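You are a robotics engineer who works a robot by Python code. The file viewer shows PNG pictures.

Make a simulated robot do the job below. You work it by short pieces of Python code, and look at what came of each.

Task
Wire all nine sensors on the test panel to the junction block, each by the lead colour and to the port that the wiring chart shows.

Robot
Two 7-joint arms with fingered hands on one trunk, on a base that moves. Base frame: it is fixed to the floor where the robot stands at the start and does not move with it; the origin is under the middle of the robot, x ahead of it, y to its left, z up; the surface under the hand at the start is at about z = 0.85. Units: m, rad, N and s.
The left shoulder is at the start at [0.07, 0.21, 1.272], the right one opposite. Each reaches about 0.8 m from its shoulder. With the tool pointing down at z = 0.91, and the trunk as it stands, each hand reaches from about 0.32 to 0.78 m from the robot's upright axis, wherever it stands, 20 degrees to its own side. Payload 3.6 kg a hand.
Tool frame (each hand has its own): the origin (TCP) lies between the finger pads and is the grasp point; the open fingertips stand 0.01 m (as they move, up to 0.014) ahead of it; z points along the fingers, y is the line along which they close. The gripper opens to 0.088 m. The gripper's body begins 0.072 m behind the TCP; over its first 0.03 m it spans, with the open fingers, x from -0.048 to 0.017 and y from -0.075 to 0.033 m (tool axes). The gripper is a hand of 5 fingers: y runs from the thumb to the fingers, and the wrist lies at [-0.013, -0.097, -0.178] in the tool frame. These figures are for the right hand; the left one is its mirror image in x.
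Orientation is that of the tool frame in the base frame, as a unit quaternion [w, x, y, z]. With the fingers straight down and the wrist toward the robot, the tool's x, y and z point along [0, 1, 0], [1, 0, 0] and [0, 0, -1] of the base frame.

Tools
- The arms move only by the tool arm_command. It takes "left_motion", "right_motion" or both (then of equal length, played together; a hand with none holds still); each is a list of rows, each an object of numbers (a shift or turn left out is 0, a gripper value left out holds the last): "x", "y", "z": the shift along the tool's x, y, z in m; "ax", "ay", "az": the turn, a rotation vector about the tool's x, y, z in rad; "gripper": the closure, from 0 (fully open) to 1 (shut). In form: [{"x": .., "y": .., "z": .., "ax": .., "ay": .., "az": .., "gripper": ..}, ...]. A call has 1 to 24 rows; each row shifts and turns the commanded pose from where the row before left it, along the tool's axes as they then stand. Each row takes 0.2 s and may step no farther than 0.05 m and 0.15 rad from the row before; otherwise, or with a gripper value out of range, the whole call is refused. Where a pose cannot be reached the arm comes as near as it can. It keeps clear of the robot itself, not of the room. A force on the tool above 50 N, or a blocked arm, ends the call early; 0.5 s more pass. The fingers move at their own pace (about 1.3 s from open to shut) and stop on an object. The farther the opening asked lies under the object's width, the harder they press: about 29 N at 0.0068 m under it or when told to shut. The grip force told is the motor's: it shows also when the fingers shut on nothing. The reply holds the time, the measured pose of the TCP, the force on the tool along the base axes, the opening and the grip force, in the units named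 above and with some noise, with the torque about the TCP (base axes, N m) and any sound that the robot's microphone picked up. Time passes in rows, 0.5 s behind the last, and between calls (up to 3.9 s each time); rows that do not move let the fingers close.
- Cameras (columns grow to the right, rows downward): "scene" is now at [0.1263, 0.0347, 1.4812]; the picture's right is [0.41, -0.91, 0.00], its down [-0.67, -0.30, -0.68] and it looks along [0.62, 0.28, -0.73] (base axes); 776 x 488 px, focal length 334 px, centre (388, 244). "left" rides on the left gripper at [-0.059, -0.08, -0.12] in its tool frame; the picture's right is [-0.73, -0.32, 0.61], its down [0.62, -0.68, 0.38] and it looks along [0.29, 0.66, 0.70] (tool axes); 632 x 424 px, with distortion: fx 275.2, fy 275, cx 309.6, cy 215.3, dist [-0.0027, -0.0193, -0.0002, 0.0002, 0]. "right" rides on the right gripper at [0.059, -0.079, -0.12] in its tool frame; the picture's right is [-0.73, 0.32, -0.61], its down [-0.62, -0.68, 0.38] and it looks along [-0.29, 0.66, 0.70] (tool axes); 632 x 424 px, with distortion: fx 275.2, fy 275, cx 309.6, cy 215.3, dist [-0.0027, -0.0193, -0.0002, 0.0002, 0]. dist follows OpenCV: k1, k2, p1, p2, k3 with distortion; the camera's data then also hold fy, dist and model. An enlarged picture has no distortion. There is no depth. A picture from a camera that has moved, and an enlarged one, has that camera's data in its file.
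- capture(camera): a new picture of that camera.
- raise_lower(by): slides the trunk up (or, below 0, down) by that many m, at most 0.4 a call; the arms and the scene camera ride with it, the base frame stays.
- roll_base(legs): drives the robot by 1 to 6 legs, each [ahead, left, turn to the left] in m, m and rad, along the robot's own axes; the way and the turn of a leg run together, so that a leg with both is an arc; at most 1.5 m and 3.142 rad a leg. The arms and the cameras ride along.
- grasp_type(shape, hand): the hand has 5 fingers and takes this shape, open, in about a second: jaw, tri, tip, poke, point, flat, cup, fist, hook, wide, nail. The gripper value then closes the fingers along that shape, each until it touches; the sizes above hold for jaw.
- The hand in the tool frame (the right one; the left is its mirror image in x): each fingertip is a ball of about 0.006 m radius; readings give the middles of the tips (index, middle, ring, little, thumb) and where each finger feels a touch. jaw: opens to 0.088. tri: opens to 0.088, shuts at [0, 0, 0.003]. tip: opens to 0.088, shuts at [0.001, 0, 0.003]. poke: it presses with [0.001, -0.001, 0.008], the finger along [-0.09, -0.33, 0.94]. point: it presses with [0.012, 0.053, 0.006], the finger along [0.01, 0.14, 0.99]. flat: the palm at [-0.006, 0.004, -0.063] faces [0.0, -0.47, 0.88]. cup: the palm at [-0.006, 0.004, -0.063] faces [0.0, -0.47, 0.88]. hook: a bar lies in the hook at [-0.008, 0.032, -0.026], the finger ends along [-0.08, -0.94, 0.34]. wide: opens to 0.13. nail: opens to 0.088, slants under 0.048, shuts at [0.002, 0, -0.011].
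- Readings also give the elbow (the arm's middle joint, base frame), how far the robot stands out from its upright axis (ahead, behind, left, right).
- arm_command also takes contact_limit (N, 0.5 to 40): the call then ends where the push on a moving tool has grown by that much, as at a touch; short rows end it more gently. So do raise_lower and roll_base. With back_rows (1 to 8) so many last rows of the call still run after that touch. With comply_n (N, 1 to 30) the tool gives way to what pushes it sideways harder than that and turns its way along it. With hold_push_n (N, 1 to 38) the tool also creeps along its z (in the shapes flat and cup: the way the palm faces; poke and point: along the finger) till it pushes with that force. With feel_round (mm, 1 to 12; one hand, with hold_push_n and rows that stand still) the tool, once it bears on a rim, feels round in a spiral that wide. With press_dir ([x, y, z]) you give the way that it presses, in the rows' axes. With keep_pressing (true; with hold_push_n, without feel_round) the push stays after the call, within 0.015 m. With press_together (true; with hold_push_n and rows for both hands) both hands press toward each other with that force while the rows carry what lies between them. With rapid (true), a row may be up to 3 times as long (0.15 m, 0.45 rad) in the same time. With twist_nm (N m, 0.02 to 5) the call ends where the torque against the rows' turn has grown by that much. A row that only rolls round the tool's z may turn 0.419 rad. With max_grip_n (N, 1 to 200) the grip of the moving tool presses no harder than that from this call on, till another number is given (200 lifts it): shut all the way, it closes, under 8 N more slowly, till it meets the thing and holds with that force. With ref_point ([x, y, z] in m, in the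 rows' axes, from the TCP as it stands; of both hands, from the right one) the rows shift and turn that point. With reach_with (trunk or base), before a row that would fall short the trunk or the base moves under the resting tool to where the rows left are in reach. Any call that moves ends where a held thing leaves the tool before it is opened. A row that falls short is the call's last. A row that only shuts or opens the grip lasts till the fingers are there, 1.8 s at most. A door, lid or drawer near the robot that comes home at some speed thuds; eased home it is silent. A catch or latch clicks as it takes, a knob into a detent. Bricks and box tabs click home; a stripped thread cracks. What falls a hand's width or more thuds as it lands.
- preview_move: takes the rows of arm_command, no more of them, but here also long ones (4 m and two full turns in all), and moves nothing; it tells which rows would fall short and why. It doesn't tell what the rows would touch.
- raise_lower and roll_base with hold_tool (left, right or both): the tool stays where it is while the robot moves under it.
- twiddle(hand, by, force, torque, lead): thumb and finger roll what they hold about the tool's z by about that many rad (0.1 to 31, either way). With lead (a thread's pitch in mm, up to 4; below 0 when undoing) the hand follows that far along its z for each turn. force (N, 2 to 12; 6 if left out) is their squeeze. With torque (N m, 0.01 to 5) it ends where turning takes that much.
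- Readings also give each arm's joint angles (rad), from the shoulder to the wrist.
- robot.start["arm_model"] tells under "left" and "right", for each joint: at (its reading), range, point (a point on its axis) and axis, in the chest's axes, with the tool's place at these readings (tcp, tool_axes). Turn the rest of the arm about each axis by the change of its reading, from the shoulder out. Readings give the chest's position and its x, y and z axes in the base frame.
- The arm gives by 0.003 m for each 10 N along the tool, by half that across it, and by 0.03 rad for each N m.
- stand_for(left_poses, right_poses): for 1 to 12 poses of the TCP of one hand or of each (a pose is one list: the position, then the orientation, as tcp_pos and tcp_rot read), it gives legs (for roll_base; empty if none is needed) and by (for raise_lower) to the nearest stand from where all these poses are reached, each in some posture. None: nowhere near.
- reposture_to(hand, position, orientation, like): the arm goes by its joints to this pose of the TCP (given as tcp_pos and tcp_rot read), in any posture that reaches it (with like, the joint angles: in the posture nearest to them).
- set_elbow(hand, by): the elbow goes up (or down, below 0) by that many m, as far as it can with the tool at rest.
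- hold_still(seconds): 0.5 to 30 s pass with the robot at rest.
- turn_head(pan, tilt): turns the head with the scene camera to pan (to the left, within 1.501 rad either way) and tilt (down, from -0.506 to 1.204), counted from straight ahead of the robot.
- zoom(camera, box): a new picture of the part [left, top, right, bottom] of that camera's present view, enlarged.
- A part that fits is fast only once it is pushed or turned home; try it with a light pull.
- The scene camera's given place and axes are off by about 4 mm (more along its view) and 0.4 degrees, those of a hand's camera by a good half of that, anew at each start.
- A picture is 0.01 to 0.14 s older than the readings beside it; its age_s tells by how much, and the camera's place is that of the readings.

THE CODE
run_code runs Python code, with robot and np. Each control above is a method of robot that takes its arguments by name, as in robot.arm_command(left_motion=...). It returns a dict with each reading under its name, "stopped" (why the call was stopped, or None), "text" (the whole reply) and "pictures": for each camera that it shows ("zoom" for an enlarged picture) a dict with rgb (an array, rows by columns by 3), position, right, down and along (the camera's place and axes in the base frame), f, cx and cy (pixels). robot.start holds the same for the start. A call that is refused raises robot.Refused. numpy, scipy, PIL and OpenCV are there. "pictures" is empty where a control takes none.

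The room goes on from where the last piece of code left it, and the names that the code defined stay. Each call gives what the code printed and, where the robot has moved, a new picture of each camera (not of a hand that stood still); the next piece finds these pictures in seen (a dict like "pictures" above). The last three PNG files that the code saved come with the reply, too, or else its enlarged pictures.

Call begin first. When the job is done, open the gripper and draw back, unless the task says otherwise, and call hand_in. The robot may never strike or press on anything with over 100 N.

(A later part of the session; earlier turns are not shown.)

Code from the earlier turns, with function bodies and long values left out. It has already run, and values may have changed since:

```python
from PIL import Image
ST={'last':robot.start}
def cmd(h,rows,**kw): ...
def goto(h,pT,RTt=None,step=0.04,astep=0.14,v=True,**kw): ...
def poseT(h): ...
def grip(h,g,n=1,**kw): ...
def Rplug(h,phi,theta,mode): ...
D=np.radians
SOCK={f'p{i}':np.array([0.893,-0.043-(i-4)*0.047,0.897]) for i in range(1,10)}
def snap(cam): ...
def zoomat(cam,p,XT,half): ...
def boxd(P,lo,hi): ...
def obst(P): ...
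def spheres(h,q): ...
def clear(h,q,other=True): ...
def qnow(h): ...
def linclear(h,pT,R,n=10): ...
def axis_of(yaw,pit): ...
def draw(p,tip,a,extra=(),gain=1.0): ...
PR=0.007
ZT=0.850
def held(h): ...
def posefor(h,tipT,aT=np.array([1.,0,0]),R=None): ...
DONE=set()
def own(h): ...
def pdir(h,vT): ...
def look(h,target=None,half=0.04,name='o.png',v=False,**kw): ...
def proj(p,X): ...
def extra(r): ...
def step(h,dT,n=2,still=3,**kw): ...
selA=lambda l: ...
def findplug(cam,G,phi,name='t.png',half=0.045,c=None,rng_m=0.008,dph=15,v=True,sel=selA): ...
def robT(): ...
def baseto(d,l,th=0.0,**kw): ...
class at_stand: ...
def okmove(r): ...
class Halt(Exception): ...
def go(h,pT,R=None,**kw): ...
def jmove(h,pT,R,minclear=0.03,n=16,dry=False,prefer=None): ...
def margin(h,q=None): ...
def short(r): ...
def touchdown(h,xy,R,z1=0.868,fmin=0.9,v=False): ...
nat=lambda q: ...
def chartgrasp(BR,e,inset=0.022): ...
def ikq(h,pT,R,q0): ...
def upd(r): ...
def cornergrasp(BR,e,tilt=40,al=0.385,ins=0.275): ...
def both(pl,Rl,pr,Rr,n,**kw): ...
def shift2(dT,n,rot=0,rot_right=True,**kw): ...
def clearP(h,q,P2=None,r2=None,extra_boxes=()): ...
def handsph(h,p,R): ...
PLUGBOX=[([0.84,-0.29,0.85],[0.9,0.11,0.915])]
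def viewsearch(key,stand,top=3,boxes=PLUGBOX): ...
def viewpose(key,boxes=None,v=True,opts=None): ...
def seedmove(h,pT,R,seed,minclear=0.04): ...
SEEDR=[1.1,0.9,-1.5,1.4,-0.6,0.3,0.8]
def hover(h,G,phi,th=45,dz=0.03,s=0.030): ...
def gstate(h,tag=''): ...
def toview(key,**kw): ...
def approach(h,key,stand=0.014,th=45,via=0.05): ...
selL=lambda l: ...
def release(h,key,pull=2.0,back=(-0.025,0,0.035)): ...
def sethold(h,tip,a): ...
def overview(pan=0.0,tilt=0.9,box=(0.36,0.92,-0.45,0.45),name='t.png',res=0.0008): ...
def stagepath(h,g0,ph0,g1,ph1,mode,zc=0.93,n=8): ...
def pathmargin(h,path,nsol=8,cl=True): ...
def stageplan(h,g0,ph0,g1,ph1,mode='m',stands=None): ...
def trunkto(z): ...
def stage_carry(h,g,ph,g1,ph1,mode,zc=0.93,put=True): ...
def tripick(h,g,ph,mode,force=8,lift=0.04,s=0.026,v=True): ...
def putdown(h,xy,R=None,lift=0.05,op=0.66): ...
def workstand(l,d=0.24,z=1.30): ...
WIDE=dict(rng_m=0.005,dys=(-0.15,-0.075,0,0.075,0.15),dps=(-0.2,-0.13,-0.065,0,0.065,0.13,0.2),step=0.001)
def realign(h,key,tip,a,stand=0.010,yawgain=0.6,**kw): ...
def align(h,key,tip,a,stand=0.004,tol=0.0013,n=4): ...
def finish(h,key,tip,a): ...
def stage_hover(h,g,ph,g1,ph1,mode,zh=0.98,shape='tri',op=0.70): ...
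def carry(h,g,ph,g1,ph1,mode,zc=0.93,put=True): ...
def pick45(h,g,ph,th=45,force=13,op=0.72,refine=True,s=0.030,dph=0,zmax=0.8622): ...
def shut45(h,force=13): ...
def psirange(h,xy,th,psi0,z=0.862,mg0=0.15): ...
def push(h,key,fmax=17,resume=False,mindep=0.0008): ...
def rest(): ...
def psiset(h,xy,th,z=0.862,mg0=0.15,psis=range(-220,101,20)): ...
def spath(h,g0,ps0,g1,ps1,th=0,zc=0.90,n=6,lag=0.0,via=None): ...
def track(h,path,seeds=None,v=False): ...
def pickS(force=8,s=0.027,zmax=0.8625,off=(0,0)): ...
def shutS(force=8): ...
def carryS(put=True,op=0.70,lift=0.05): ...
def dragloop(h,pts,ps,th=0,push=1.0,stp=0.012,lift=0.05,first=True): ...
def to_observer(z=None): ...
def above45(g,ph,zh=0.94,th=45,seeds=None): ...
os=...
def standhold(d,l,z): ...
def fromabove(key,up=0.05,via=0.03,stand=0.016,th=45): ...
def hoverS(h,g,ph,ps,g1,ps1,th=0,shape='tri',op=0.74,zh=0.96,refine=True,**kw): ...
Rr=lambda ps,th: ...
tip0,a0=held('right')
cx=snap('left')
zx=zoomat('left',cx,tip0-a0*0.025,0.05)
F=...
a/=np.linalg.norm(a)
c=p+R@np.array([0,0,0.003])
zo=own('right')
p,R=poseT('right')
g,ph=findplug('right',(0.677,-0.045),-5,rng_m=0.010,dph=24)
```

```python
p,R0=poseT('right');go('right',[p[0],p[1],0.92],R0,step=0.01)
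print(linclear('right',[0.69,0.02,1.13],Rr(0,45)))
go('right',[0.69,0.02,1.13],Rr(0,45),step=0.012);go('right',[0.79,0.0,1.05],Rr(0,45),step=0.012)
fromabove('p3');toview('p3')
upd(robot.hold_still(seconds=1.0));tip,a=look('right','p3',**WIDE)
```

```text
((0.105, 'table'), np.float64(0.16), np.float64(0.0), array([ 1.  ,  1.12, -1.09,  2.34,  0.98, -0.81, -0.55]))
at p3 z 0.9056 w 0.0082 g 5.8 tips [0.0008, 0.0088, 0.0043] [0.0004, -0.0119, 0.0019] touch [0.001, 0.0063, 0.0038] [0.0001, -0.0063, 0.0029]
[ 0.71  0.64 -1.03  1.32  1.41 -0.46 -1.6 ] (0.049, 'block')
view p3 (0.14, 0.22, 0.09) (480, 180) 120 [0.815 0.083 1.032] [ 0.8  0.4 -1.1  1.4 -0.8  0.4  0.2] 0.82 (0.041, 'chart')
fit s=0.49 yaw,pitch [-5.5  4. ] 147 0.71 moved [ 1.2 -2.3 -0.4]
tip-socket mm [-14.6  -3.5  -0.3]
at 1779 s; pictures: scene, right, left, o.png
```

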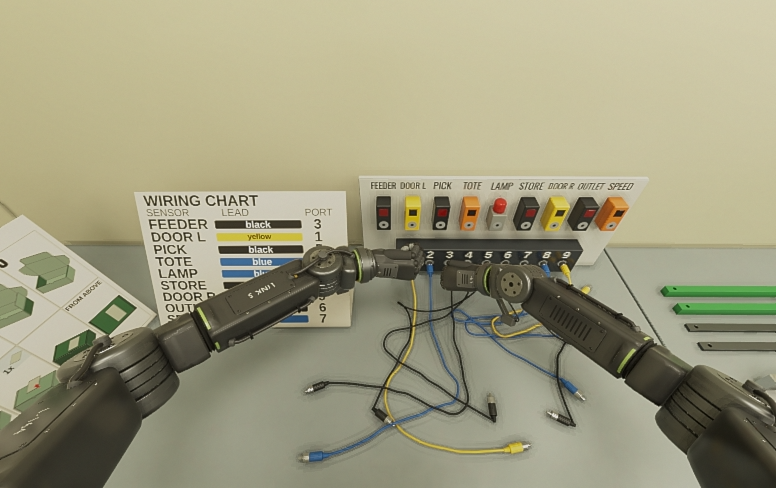

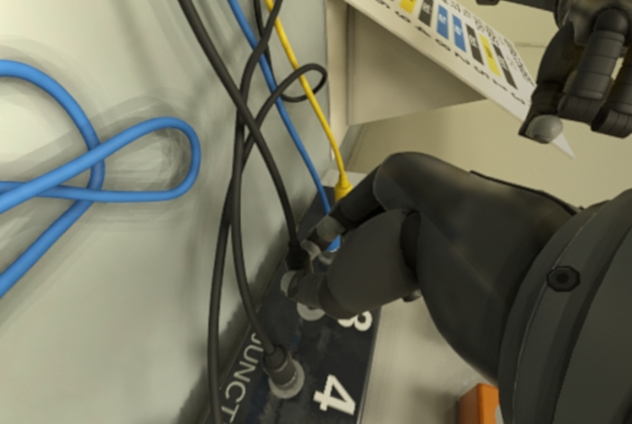

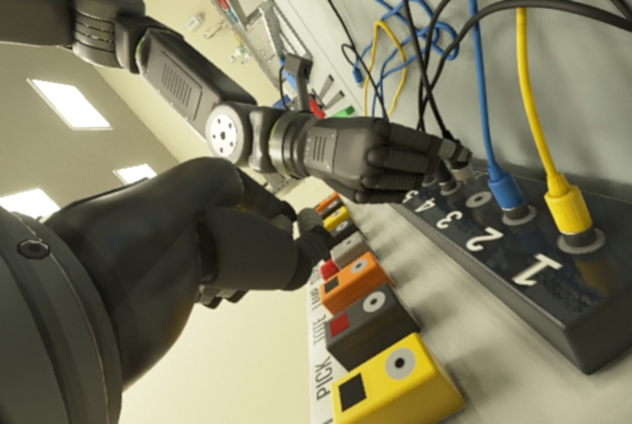

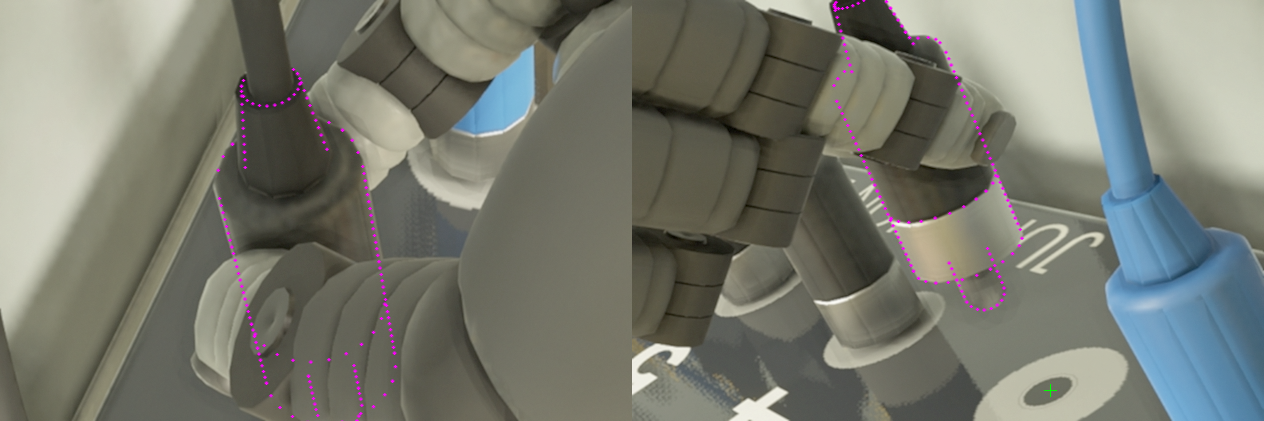

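```python
finish('right','p3',tip,a)
if 'p3' in DONE:
    rest();baseto(0.16,0.08);s=overview(0.0,0.95,box=(0.38,0.92,-0.42,0.45))
    os.remove('o.png');os.remove('o1.png')
```

```text
fit s=0.44 yaw,pitch [-2.   0.1] 144 0.68 moved [ 1.6 -0.9 -0.2]
tip-socket mm [-3.7  0.9 -0.4]
fit s=0.44 yaw,pitch [-5.5 -0.9] 138 0.82 moved [-3.  -1.7  0.2]
tip-socket mm [ 3.8 -0.6  0. ]
fit s=0.42 yaw,pitch [-3.   0.8] 126 0.74 moved [-1.6  1.4  1.2]
tip-socket mm [ 4.8 -0.8  0.9]
push [(1.3, -1.4, 5.8), (4.3, -2.3, 13.6), (5.1, -3.2, 12.9), (6.8, -5.7, 13.2), (3.9, -7.8, 12.7), (6.4, -9.9, 12.5), (7.4, -9.1, 13.0, 'snap')] Flat [ 0.9 -1.1] snap True
pull [[-2.8, 0.2, -1.1], [-0.3, 1.0, -0.2], [3.3, 0.4, -0.7]] None
seated p3 depth mm [ 8.1 -0.4 -0.3] [ 1.2 -1.6] 258 0.72
base [0.1588 0.0795 0.011 ] None {}
at 1810 s; pictures: scene, right, left, o2.png, t.png
```

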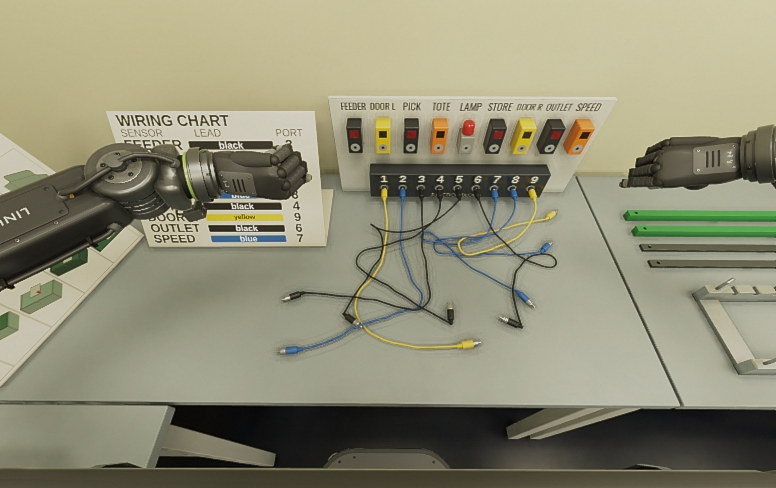

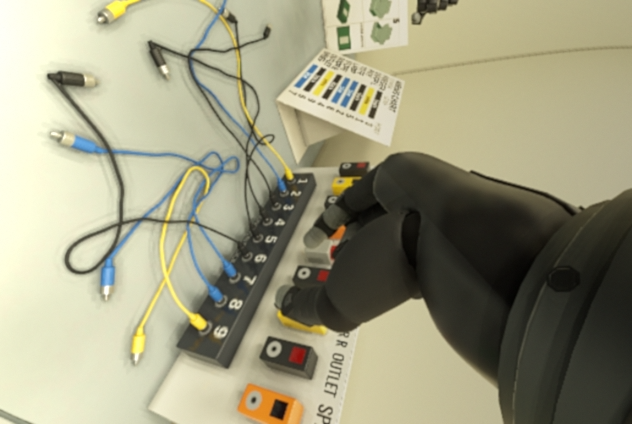

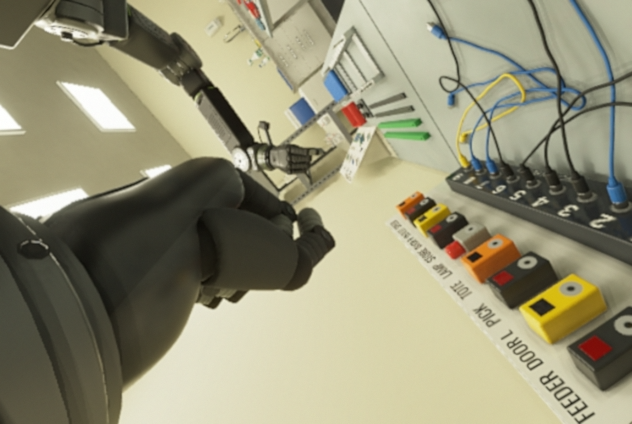

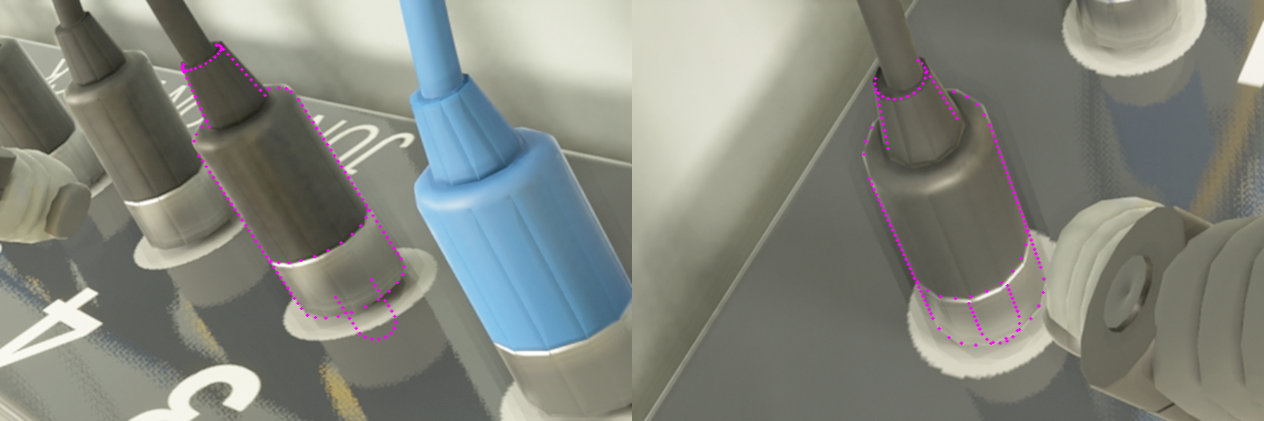

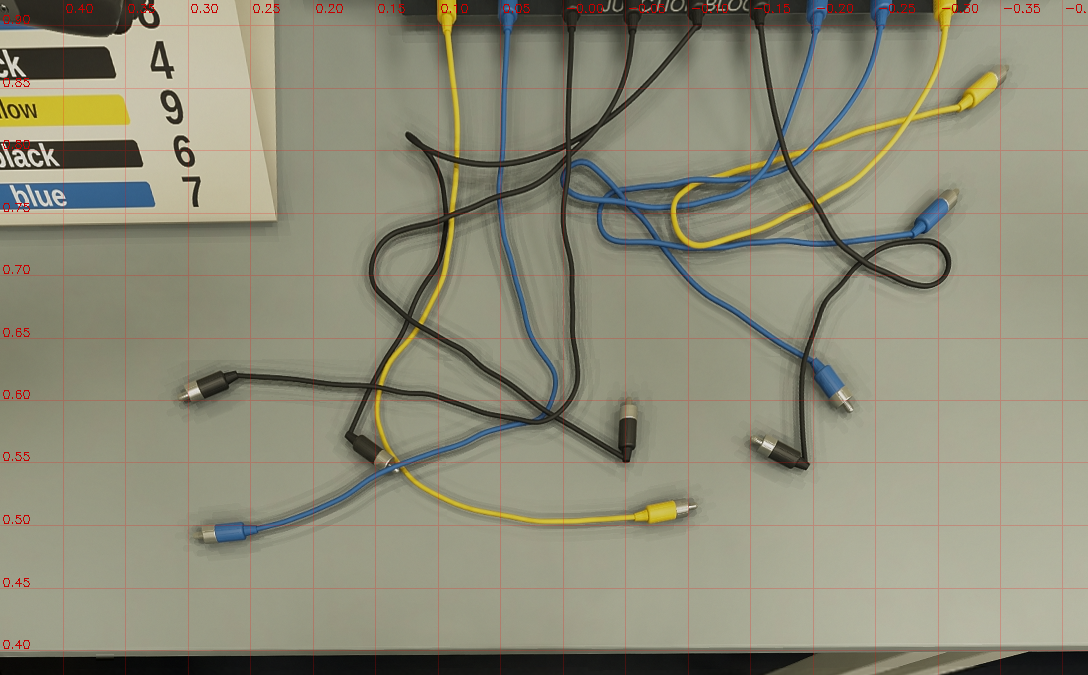

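```python
FREE={'FEEDER':((0.613,0.283),112),'STORE':((0.573,-0.05),0),'PICK':((0.558,0.157),-128),'TOTE':((0.495,0.27),92),'DOOR L':((0.51,-0.08),-80),'OUTLET':((0.56,-0.172),58),'SPEED':((0.617,-0.215),-147),'LAMP':((0.748,-0.297),-45),'DOOR R':((0.85,-0.335),-50)}
def pickstands(g,ph,th=45,aheads=(0.38,0.44,0.52,0.6),ls=(-0.08,0.03,0.145),zs=(1.30,1.37)):
    R=Rr(ph,th);out=[]
    for a_ in aheads:
        d=min(g[0]-a_,0.28)
        for l in ls:
            for z in zs:
                with at_stand(d,l,z):
                    mg,q0,cm,qs=track('right',[(np.r_[g,0.90],R),(np.r_[g,0.862],R)],seeds=[SEEDR,[0.3,0.2,-0.8,1.5,-0.6,-0.9,0.2]])
                    if mg>0: out.append((mg,(round(float(d),2),l,z),cm))
    return sorted(out,reverse=True)[:2]
for k,(g_,p_) in FREE.items():
    g_,p_=findplug('scene',g_,p_,c=s,name=None,v=False);FREE[k]=(g_,p_);print(k,g_.round(3),round(p_),round(ST['fscore'],2),pickstands(g_,p_))
Image.fromarray(s['rgb']).save('t.png')
```

```text
FEEDER [0.611 0.279] 112 0.55 []
STORE [ 0.572 -0.051] -3 0.54 [(1.01, (0.05, 0.145, 1.37), (0.024, 'table')), (0.96, (0.05, 0.03, 1.37), (0.024, 'table'))]
PICK [0.559 0.155] -125 0.54 []
TOTE [0.494 0.265] 96 0.38 [(0.18, (0.11, 0.145, 1.3), (0.024, 'table'))]
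DOOR L [ 0.509 -0.078] -79 0.51 [(0.41, (-0.09, 0.145, 1.37), (0.024, 'table')), (0.38, (0.13, 0.145, 1.37), (0.024, 'table'))]
OUTLET [ 0.555 -0.176] 62 0.52 [(0.51, (0.18, -0.08, 1.3), (0.024, 'table')), (0.49, (0.18, -0.08, 1.37), (0.024, 'table'))]
SPEED [ 0.613 -0.212] -143 0.42 [(0.08, (0.17, 0.145, 1.37), (0.024, 'table')), (0.07, (0.09, 0.145, 1.3), (0.024, 'table'))]
LAMP [ 0.745 -0.293] -45 0.4 [(1.13, (0.23, 0.145, 1.37), (0.024, 'table')), (1.12, (0.15, 0.145, 1.3), (0.024, 'table'))]
DOOR R [ 0.845 -0.331] -50 0.51 [(1.13, (0.28, 0.145, 1.3), (0.015, 'block')), (1.13, (0.28, 0.145, 1.3), (0.015, 'block'))]
at 1810 s; pictures: t.png
```

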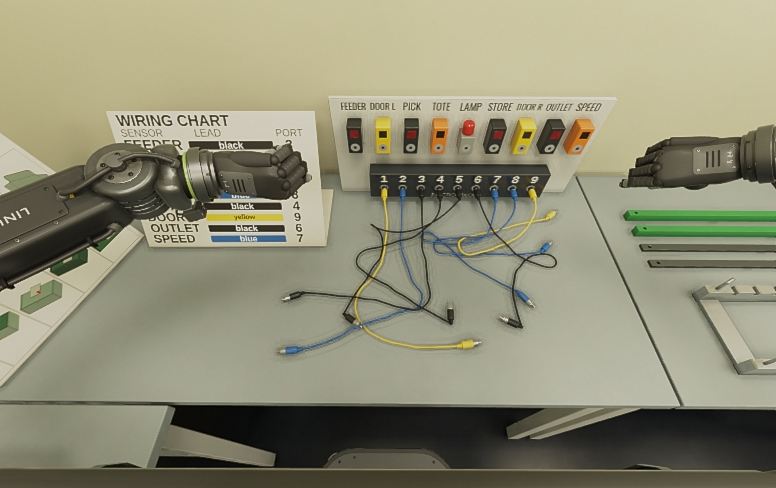

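```python
gH,pH=FREE['DOOR R']
def segd(P,A,B):
    A=np.array(A);B=np.array(B);t=np.clip((P-A)@(B-A)/((B-A)@(B-A)),0,1);return np.linalg.norm(P-A-t[:,None]*(B-A),axis=1)
for th in (0,15,30,45):
  for ps in (pH,pH+15):
    for s_ in (0.017,0.026):
        R=Rr(ps,th);p=np.r_[gH+axis_of(D(pH),0)[:2]*(0.03-s_),0.86]
        with at_stand(0.28,0.0,1.30):
            q,e,m,_=ikq('right',p,R,[0.8,0.6,-1.2,1.2,0.5,-0.5,0.0]);P,rad=spheres('right',q);o={k:round(float((v-rad).min()),3) for k,v in obst(P).items() if k in('block','sens','panel')}
        # finger links, tool frame
        L=np.array([[0,0.02,0.0],[0.002,0.028,-0.02],[0.004,0.034,-0.04],[0.005,0.030,-0.07],[-0.01,0.028,-0.045],[-0.024,0.028,-0.05],[-0.036,0.025,-0.055],[-0.036,0.02,-0.08]])@R.T+p
        pl=segd(L,[0.895,-0.276,0.903],[0.852,-0.276,0.903]).min()-0.015;cb=segd(L,[0.852,-0.276,0.903],[0.78,-0.25,0.862]).min()-0.01
        bl=(boxd(L,np.array([0.895,-0.315,0.85]),np.array([0.98,0.135,0.95]))-0.009).min()
        print(th,round(ps),s_,'e',round(e,3),'m',round(m,2),o,'plug',round(pl,3),'cable',round(cb,3),'blk',round(bl,3))
```

```text
0 -50 0.017 e 0.0 m 0.78 {'block': -0.004, 'sens': 0.046, 'panel': 0.014} plug 0.025 cable 0.037 blk 0.009
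0 -50 0.026 e 0.0 m 0.81 {'block': 0.002, 'sens': 0.05, 'panel': 0.02} plug 0.018 cable 0.029 blk 0.012
0 -35 0.017 e 0.0 m 0.56 {'block': 0.003, 'sens': 0.041, 'panel': 0.015} plug 0.02 cable 0.029 blk 0.009
0 -35 0.026 e 0.0 m 0.6 {'block': -0.002, 'sens': 0.044, 'panel': 0.02} plug 0.013 cable 0.021 blk 0.006
15 -50 0.017 e 0.0 m 1.0 {'block': 0.002, 'sens': 0.057, 'panel': 0.022} plug 0.018 cable 0.028 blk 0.012
15 -50 0.026 e 0.0 m 0.99 {'block': 0.002, 'sens': 0.06, 'panel': 0.028} plug 0.011 cable 0.019 blk 0.012
15 -35 0.017 e 0.0 m 0.94 {'block': -0.002, 'sens': 0.054, 'panel': 0.025} plug 0.014 cable 0.021 blk 0.01
15 -35 0.026 e 0.0 m 0.97 {'block': -0.003, 'sens': 0.059, 'panel': 0.031} plug 0.008 cable 0.013 blk 0.01
30 -50 0.017 e 0.0 m 0.94 {'block': 0.001, 'sens': 0.066, 'panel': 0.032} plug 0.007 cable 0.012 blk 0.014
30 -50 0.026 e 0.0 m 0.92 {'block': 0.003, 'sens': 0.069, 'panel': 0.037} plug 0.004 cable 0.009 blk 0.017
30 -35 0.017 e 0.0 m 1.01 {'block': 0.002, 'sens': 0.068, 'panel': 0.037} plug 0.011 cable 0.016 blk 0.016
30 -35 0.026 e 0.0 m 1.08 {'block': 0.008, 'sens': 0.072, 'panel': 0.043} plug 0.005 cable 0.01 blk 0.021
45 -50 0.017 e 0.0 m 0.84 {'block': 0.006, 'sens': 0.077, 'panel': 0.041} plug -0.004 cable -0.0 blk 0.02
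45 -50 0.026 e 0.0 m 0.82 {'block': 0.012, 'sens': 0.08, 'panel': 0.047} plug 0.001 cable 0.0 blk 0.024
45 -35 0.017 e 0.0 m 1.08 {'block': 0.014, 'sens': 0.08, 'panel': 0.049} plug 0.011 cable 0.011 blk 0.022
45 -35 0.026 e 0.0 m 1.04 {'block': 0.02, 'sens': 0.082, 'panel': 0.055} plug 0.008 cable 0.01 blk 0.027
at 1810 s; pictures: none, as the robot has not moved
```

```python
baseto(0.26,-0.04)
if ST['last']['right_shape']!='tip': upd(robot.grasp_type(shape='tip',hand='right'))
grip('right',0.75,1)
R=Rr(pH+14,45);print(linclear('right',np.r_[gH+[-0.04,-0.015],0.93],R))
go('right',np.r_[gH+[-0.04,-0.015],0.93],R);go('right',np.r_[gH+[-0.02,-0.012],0.895],R);upd(robot.hold_still(seconds=0.5))
g,ph=findplug('right',gH,pH,rng_m=0.005,dph=6);print(qnow('right').round(2),clear('right',qnow('right')))
```

```text
base [ 0.2596 -0.0421  0.011 ] None {}
((0.067, 'sens'), np.float64(0.57), np.float64(0.0), array([ 0.2 ,  0.93, -0.58,  1.82,  0.31, -0.6 , -0.33]))
plug right [ 0.8457 -0.3315  0.857 ] -49.7 score 0.62 162 0.91
[ 0.32  0.9  -0.76  1.66  0.22 -0.48 -0.21] (0.045, 'block')
at 1817 s; pictures: scene, right, left, t.png
```

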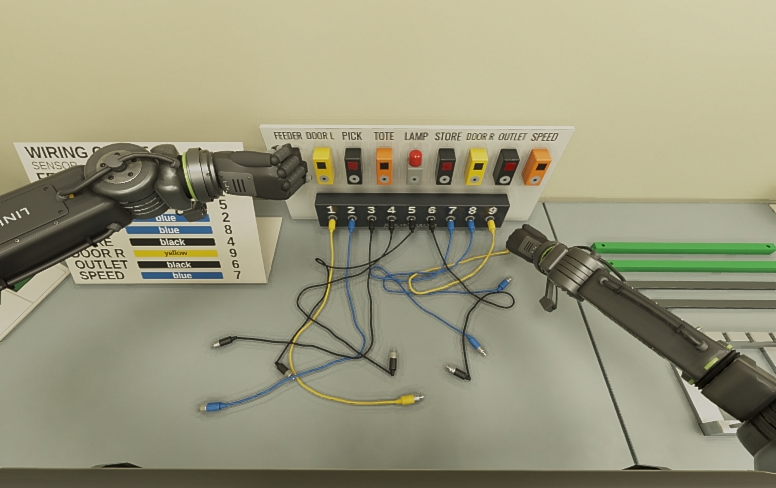

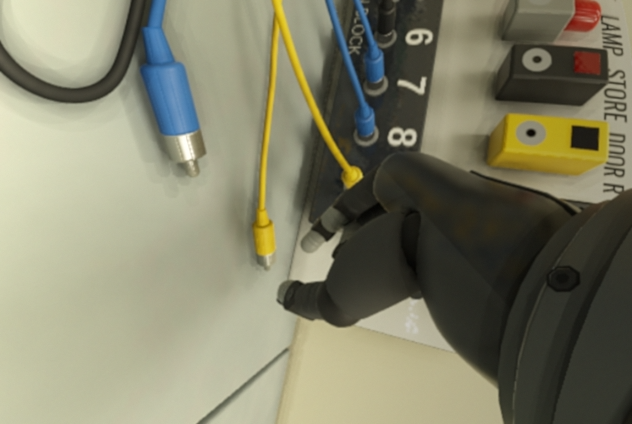

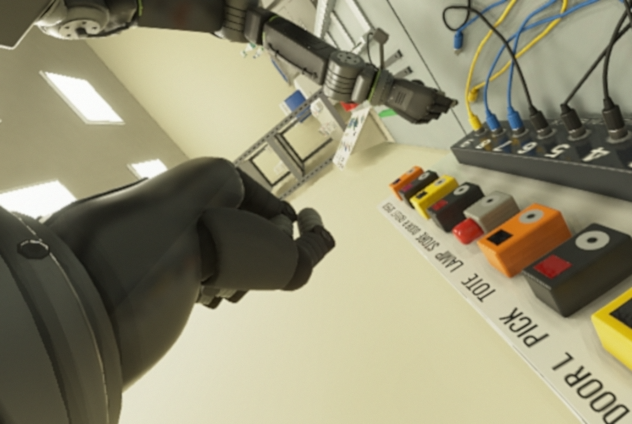

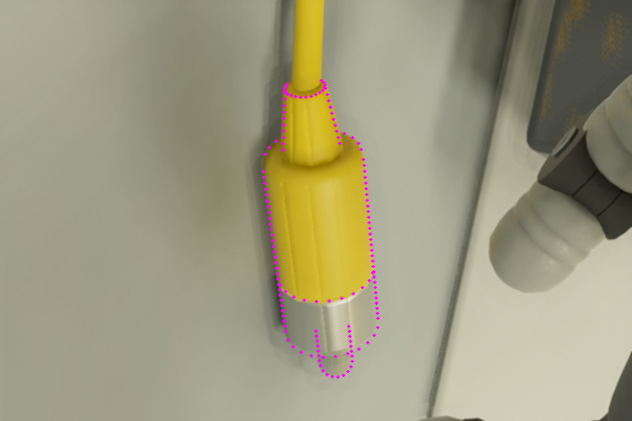

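```python
R=Rr(ph+14,45);xy=g+axis_of(D(ph),0)[:2]*0.005-0.003*R[:2,2]
go('right',np.r_[xy,0.874],R,step=0.005,contact_limit=2.5);print(ST['last'].get('right_touch'))
p=touchdown('right',xy,R,fmin=1.2);print(p.round(4),ST['last'].get('right_touch'))
cmd('right',[dict(gripper=1.0)]*4,hold_push_n=2,press_dir=pdir('right',[0,0,-1]),max_grip_n=9);gstate('right','shut')
p=poseT('right')[0];go('right',p+[-0.006,-0.004,0.005],R,step=0.003);gstate('right','lift')
go('right',[0.785,-0.365,0.868],Rr(-25,45),step=0.008,contact_limit=4);gstate('right')
r=goto('right',[0.785,-0.365,0.8595],Rr(-25,45),step=0.003,contact_limit=2.5,v=False)
grip('right',0.72,3);p,R=poseT('right');go('right',p+[0,0,0.035],R,step=0.01);upd(robot.hold_still(seconds=0.7))
g,ph=findplug('right',(0.785,-0.365),-45,rng_m=0.012,dph=27)
```

```text
None
[ 0.8486 -0.3328  0.8601] [[0.0016, 0.0188, 0.0098], None, None, None, [0.0028, -0.021, 0.0102]]
shut z 0.8603 w 0.0106 g 8.9 tips [-0.0001, 0.0104, 0.0034] [-0.0009, -0.01, 0.0019] touch [0.0009, 0.0087, 0.0046] [-0.0003, -0.0061, 0.0028]
lift z 0.8636 w 0.0123 g 3.9 tips [-0.0001, 0.0126, 0.0033] [-0.0009, -0.01, 0.0019] touch [0.0009, 0.0087, 0.0015] [0.0002, -0.0057, 0.0025]
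 z 0.8673 w 0.0126 g 3.9 tips [-0.0001, 0.0126, 0.0033] [-0.0009, -0.01, 0.0019] touch [0.0007, 0.0077, 0.0022] [0.0001, -0.006, 0.0027]
plug right [ 0.7786 -0.3649  0.857 ] -29.3 score 0.58 141 0.77
at 1838 s; pictures: scene, right, t.png
```

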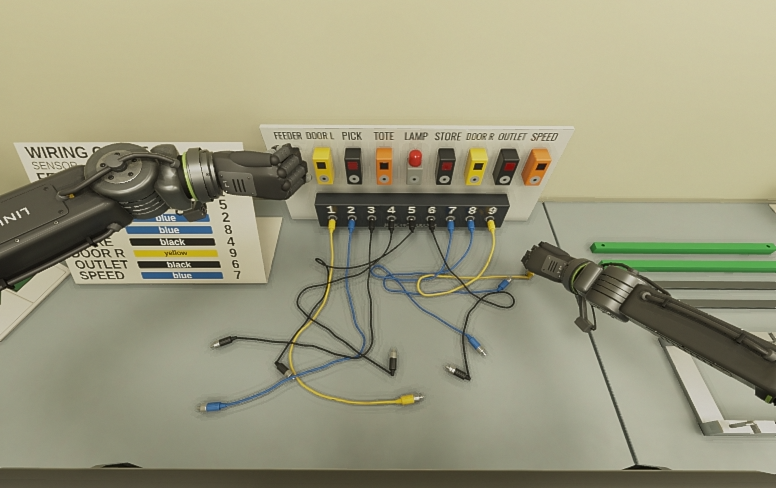

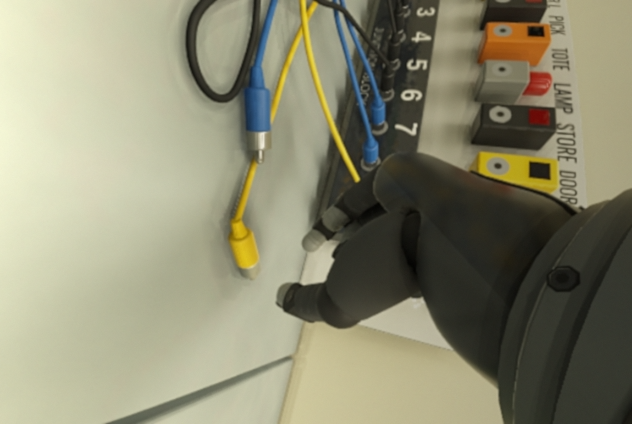

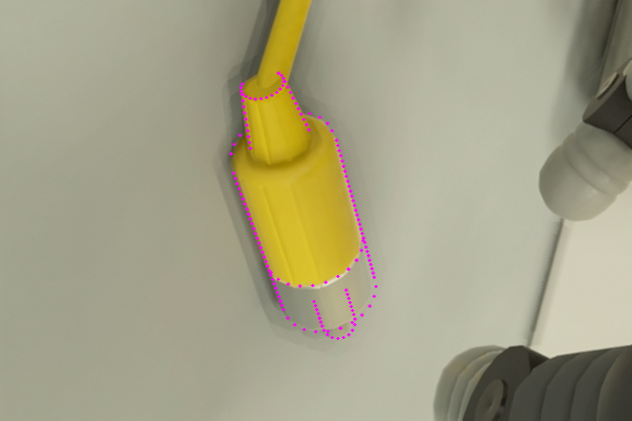

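```python
gH,pH=g,ph
SBOX=PLUGBOX+[([0.84,-0.36,0.90],[0.90,0.175,1.035])]
for key,l in [('SPEED',-0.08),('DOOR R',-0.04),('LAMP',0.06),('PICK',0.145),('FEEDER',0.145)]:
    for st in [(0.22,l,1.385),(0.22,l,1.33)]:
        with at_stand(*st):
            q,e,m,_=ikq('right',SOCK[key]-[0.03,0,-0.004],Rr(0,45),[1.1,0.9,-1.6,1.3,-0.5,0.45,0.7])
            print(key,st,q.round(2),round(e,4),round(m,2),clear('right',q,False))
            try: viewpose(key,boxes=SBOX)
            except Halt as e: print(e)
```

```text
SPEED (0.22, -0.08, 1.385) [ 1.17  0.83 -1.66  1.14 -0.55  0.43  0.75] 0.0 0.91 (0.023, 'sens')
view SPEED (0.09, 0.24, 0.07) (480, 180) 120 [ 0.802 -0.252  1.129] [ 0.9  0.1 -1.1  1.  -0.9  0.7 -0.4] 0.49 (0.042, 'box1')
SPEED (0.22, -0.08, 1.33) [ 1.34  0.9  -1.77  1.28 -0.62  0.42  0.93] 0.0 0.79 (0.023, 'sens')
view SPEED (0.09, 0.24, 0.07) (480, 180) 120 [ 0.802 -0.252  1.129] [ 1.   0.2 -1.1  1.1 -0.9  0.7 -0.2] 0.56 (0.042, 'box1')
DOOR R (0.22, -0.04, 1.385) [ 1.27  0.71 -1.84  1.26 -0.62  0.21  0.96] 0.0 0.73 (0.024, 'sens')
view DOOR R (0.09, 0.24, 0.07) (480, 180) 120 [ 0.801 -0.127  1.129] [ 0.9  0.3 -1.1  1.2 -0.8  0.8 -0.4] 0.61 (0.043, 'box1')
DOOR R (0.22, -0.04, 1.33) [ 1.48  0.76 -1.99  1.39 -0.68  0.19  1.15] 0.0 0.58 (0.024, 'sens')
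view DOOR R (0.09, 0.24, 0.07) (480, 180) 120 [ 0.801 -0.127  1.129] [ 0.9  0.4 -1.1  1.3 -0.9  0.8 -0.2] 0.66 (0.043, 'box1')
LAMP (0.22, 0.06, 1.385) [ 1.31  0.67 -1.9   1.27 -0.63  0.15  1.02] 0.0 0.67 (0.025, 'sens')
view LAMP (0.09, 0.24, 0.07) (480, 180) 120 [ 0.8   -0.003  1.129] [ 0.9  0.4 -1.1  1.2 -0.8  0.8 -0.4] 0.58 (0.043, 'box1')
LAMP (0.22, 0.06, 1.33) [ 1.52  0.7  -2.06  1.41 -0.67  0.13  1.21] 0.0 0.51 (0.025, 'sens')
view LAMP (0.09, 0.24, 0.07) (480, 180) 120 [ 0.8   -0.003  1.129] [ 0.9  0.4 -1.1  1.3 -0.8  0.8 -0.2] 0.63 (0.043, 'box1')
PICK (0.22, 0.145, 1.385) [ 1.37  0.58 -2.01  1.29 -0.61  0.06  1.1 ] 0.0 0.56 (0.025, 'sens')
view PICK (0.09, 0.24, 0.07) (480, 180) 120 [0.8   0.121 1.129] [ 0.8  0.5 -1.1  1.2 -0.8  0.9 -0.4] 0.53 (0.041, 'chart')
PICK (0.22, 0.145, 1.33) [ 1.59  0.59 -2.17  1.42 -0.64  0.04  1.28] 0.0 0.4 (0.025, 'sens')
view PICK (0.09, 0.24, 0.07) (480, 180) 120 [0.8   0.121 1.129] [ 0.9  0.5 -1.1  1.4 -0.8  0.8 -0.3] 0.58 (0.041, 'chart')
FEEDER (0.22, 0.145, 1.385) [ 1.48  0.21 -2.25  1.19 -0.44 -0.12  1.25] 0.0 0.31 (0.026, 'chart')
view FEEDER (0.09, 0.24, 0.07) (480, 180) 120 [0.799 0.245 1.129] [ 0.8  0.7 -1.   1.2 -0.6  1.1 -0.5] 0.31 (0.04, 'chart')
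FEEDER (0.22, 0.145, 1.33) [ 1.67  0.21 -2.36  1.33 -0.38 -0.14  1.35] 0.0 0.21 (0.026, 'chart')
view FEEDER (0.09, 0.24, 0.07) (480, 180) 120 [0.799 0.245 1.129] [ 0.9  0.8 -1.   1.3 -0.6  1.1 -0.4] 0.35 (0.04, 'chart')
at 1838 s; pictures: none, as the robot has not moved
```

```python
def tosensor(key,stand=0.016,th=45):
    p,R=posefor('right',SOCK[key]-[0.06,0,0],R=Rr(0,th));p0,R0=poseT('right')
    go('right',[min(p0[0],0.80),p0[1]+np.clip(p[1]-p0[1],-0.05,0.05),max(p0[2],0.98)],R,step=0.01,astep=0.07)
    go('right',p+[0,0,0.005],R,step=0.01,astep=0.07)
    p,R=posefor('right',SOCK[key]-[stand,0,0]);go('right',p,R,step=0.006,contact_limit=4);gstate('right','at '+key);print(qnow('right').round(2),clear('right',qnow('right')))
pick45('right',gH,pH,refine=False)
p,R=poseT('right');go('right',[0.81,-0.355,0.872],Rr(-15,45),step=0.006);go('right',[0.80,-0.34,0.93],Rr(0,45),step=0.008)
standhold(0.22,-0.04,1.385)
tosensor('DOOR R');toview('DOOR R',boxes=SBOX)
upd(robot.hold_still(seconds=1.0));tip,a=look('right','DOOR R',v=True,**WIDE)
```

```text
down [ 0.7768 -0.3641  0.8585] [ 0.  -0.3] [None, [0.0024, -0.0221, 0.0104]]
shut z 0.8594 w 0.007 g 13.4 tips [0.001, 0.0086, 0.0041] [-0.0002, -0.0108, 0.0019] touch [0.0007, 0.0072, 0.005] [-0.0011, -0.0076, 0.0013]
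lift z 0.8703 w 0.006 g 5.7 tips [0.001, 0.0086, 0.0041] [0.0009, -0.012, 0.0025] touch [0.0016, 0.0053, 0.0033] [-0.0002, -0.008, 0.0028]
base [ 0.2199 -0.0427  0.009 ] None
trunk 1.3817 None
at DOOR R z 1.0262 w 0.0071 g 6.0 tips [0.0023, 0.0086, 0.0041] [0.0018, -0.0116, 0.0021] touch [0.0018, 0.0051, 0.0035] [0.0015, -0.0081, 0.0024]
[ 1.44  0.76 -2.12  1.42  0.41  0.11  0.05] (0.045, 'sens')
view DOOR R (0.09, 0.24, 0.07) (480, 180) 120 [ 0.801 -0.127  1.129] [ 0.9  0.3 -1.1  1.2 -0.8  0.8 -0.4] 0.62 (0.043, 'box1')
 reg right ['DOOR L', 'PICK', 'TOTE', 'OUTLET'] [-0.4 -0.6 -0.3] [-0.07  0.02  0.05]
 reg left ['STORE', 'DOOR R', 'OUTLET', 'DOOR R', 'OUTLET', 'SPEED'] [0.1 0.3 0. ] [ 0.   -0.   -0.14]
fit s=0.57 yaw,pitch [-4.6 -0.5] 148 0.66 moved [ 1.  -4.6 -1.8]
tip-socket mm [-15.9  -5.6  -2.9]
at 1868 s; pictures: scene, right, left, o.png
```

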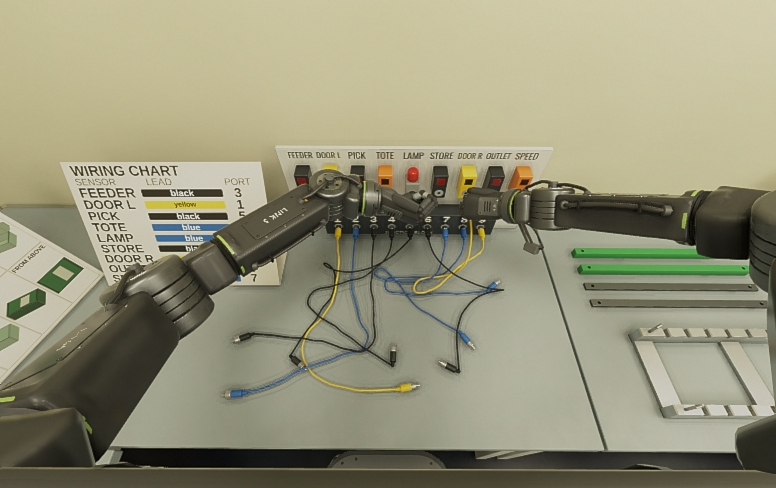

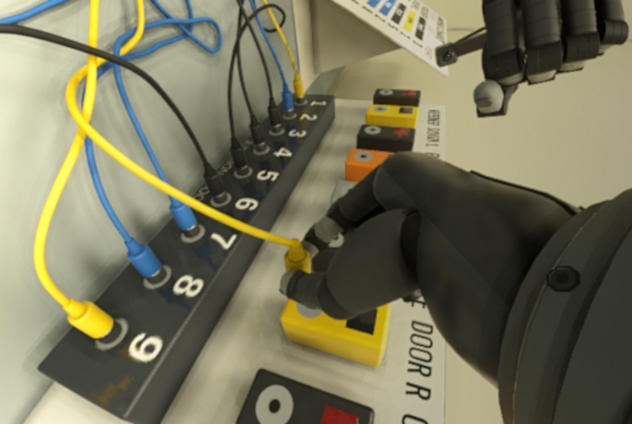

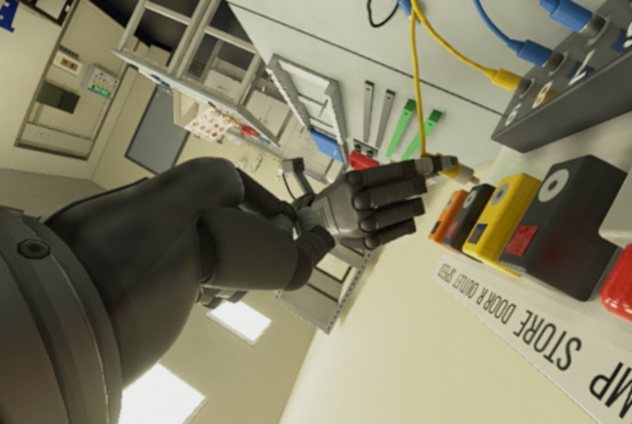

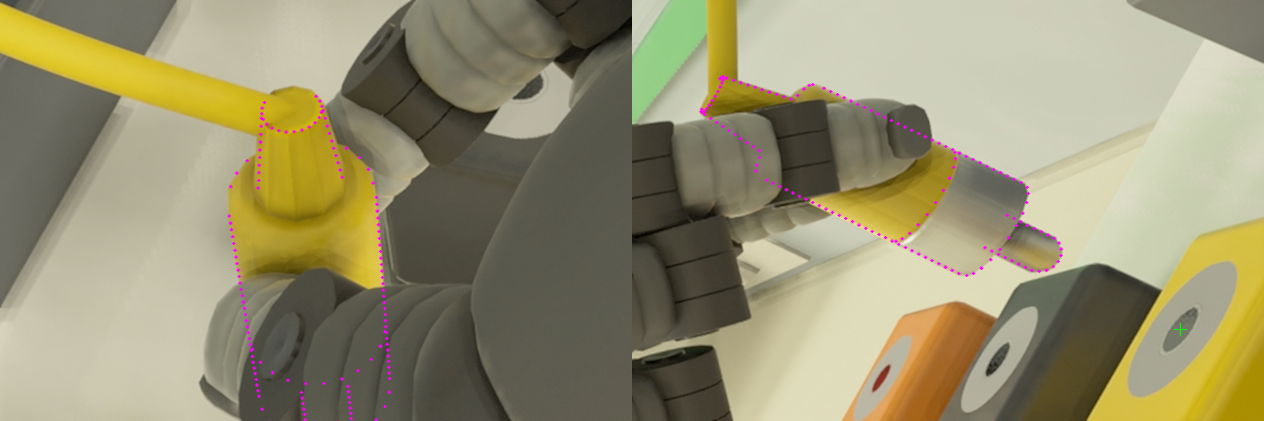

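```python
finish('right','DOOR R',tip,a)
```

```text
fit s=0.61 yaw,pitch [-1.  -0.2] 151 0.64 moved [ 0.  -0.6 -1.2]
tip-socket mm [-4.2  0.4  0.5]
fit s=0.59 yaw,pitch [-6.1 -3.8] 146 0.71 moved [-0.2 -0.8 -2. ]
tip-socket mm [ 3.6 -0.1 -0.1]
fit s=0.58 yaw,pitch [-2.5 -3.4] 143 0.74 moved [-3.6  1.2  0.2]
tip-socket mm [5.2 0.2 0.1]
push [(2.3, -1.9, 6.1), (4.5, -2.3, 12.6), (4.3, -4.9, 13.3), (3.9, -7.3, 13.2), (5.8, -10.8, 13.1), (8.8, -12.9, 13.1), (6.3, -9.3, 13.6, 'snap')] Flat [ 0.  -0.4] snap True
pull [[-3.6, -0.0, 0.8], [-0.3, -0.0, 0.1], [3.0, 0.4, 0.5]] None
seated DOOR R depth mm [ 9.3 -0.1 -0. ] [0.5 1. ] 256 0.64
at 1891 s; pictures: scene, right, o.png, o1.png, o2.png
```

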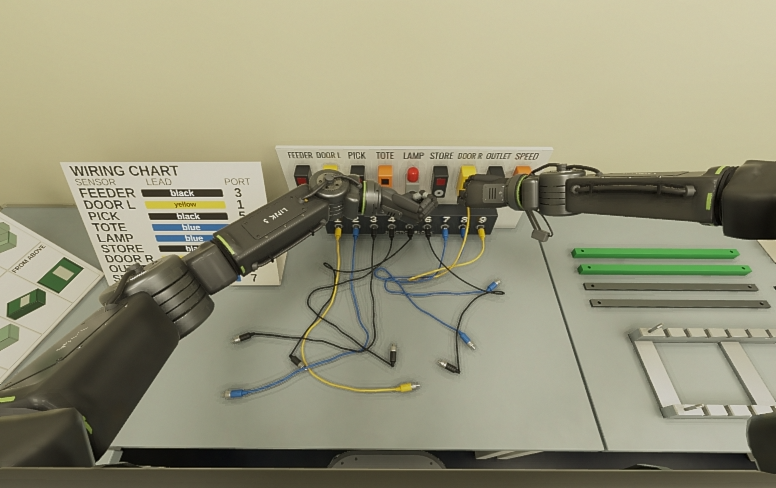

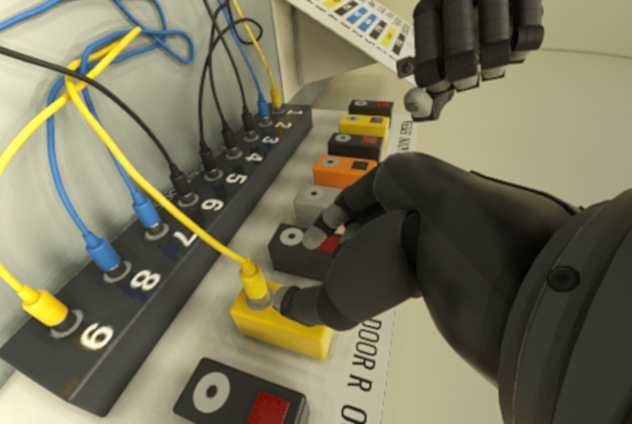

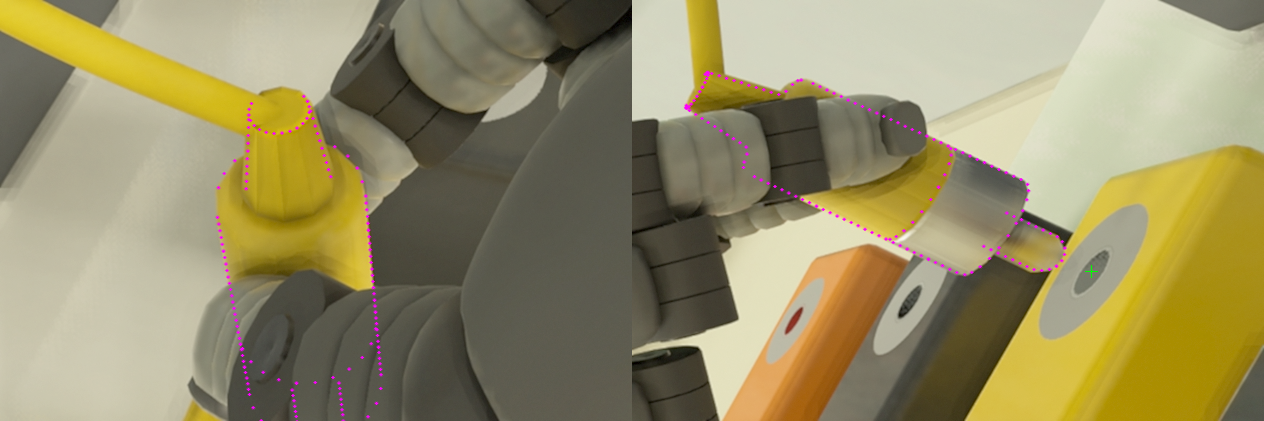

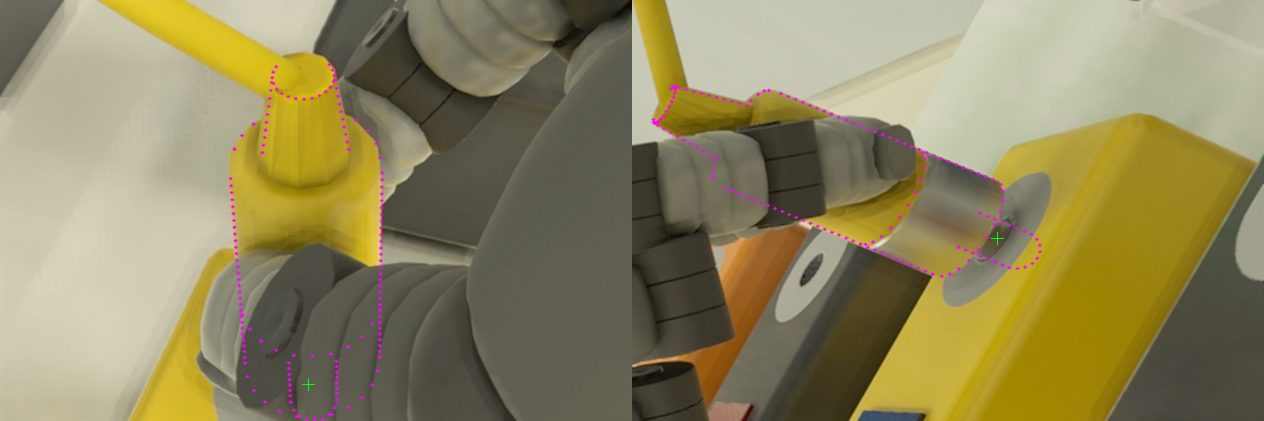

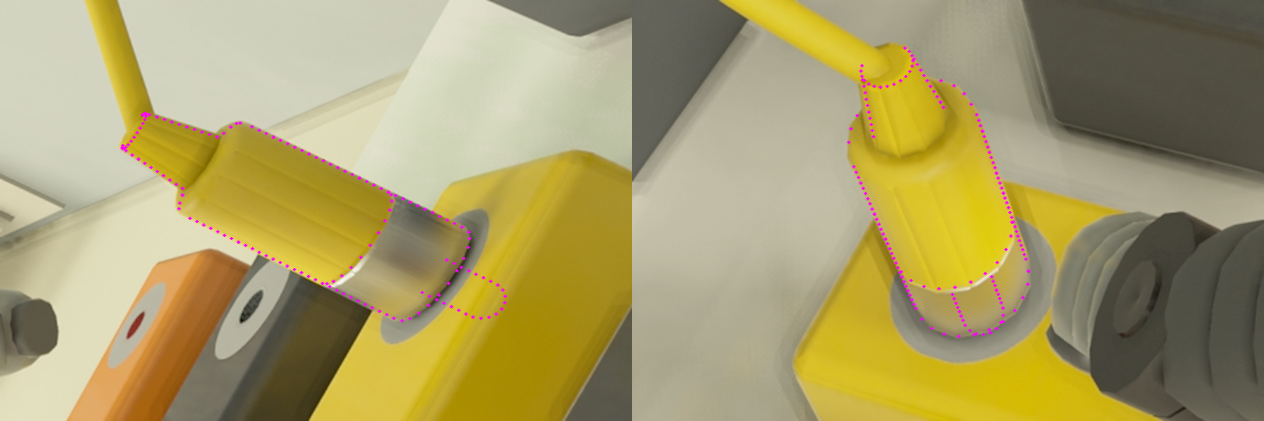

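```python
def rest():
    p,R=poseT('right');go('right',[p[0]-0.04,p[1],max(p[2],1.0)+0.03],R,step=0.02)
    c=robT();zc=ST['last']['chest position'][2]
    p,R=poseT('left');go('left',[min(p[0],c[0]+0.5),max(p[1],c[1]+0.14),max(p[2],zc-0.12)],R)
    go('right',[c[0]+0.5,c[1]-0.38,max(1.15,zc-0.2)],Rplug('right',0,D(35),'m'))
rest();baseto(0.15,-0.08);s=overview(0.0,0.95,box=(0.45,0.92,-0.45,0.35),name='t2.png')
g,ph=findplug('scene',*FREE['OUTLET'],c=s,name=None)
above45(g,ph,zh=0.92);pick45('right',g,ph)
```

```text
base [ 0.1541 -0.0755  0.011 ] None {}
plug scene [ 0.5498 -0.1726  0.857 ] 61.8 score 0.59 160 0.82
pick plan 0.46 [ 0.74  0.79 -1.44  1.48 -0.98  0.92  0.33] (0.024, 'table')
[ 1.14  0.76 -2.03  1.51 -0.47  0.72  0.04] (0.086, 'table')
plug right [ 0.5515 -0.1749  0.857 ] 62.7 score 0.44 137 0.87
down [ 0.5502 -0.1794  0.8579] [-0.4 -2.7] None
shut z 0.8576 w 0.0066 g 13.2 tips [0.0002, 0.0107, 0.0036] [-0.0013, -0.01, 0.003] touch [0.0005, 0.008, 0.0039] [-0.001, -0.005, 0.0027]
lift z 0.8705 w 0.0057 g 6.1 tips [0.0002, 0.0107, 0.0036] [-0.0007, -0.0107, 0.0029] touch [0.0007, 0.0068, 0.0029] [-0.0011, -0.0075, 0.0025]
at 1916 s; pictures: scene, right, left, t2.png, t.png
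```

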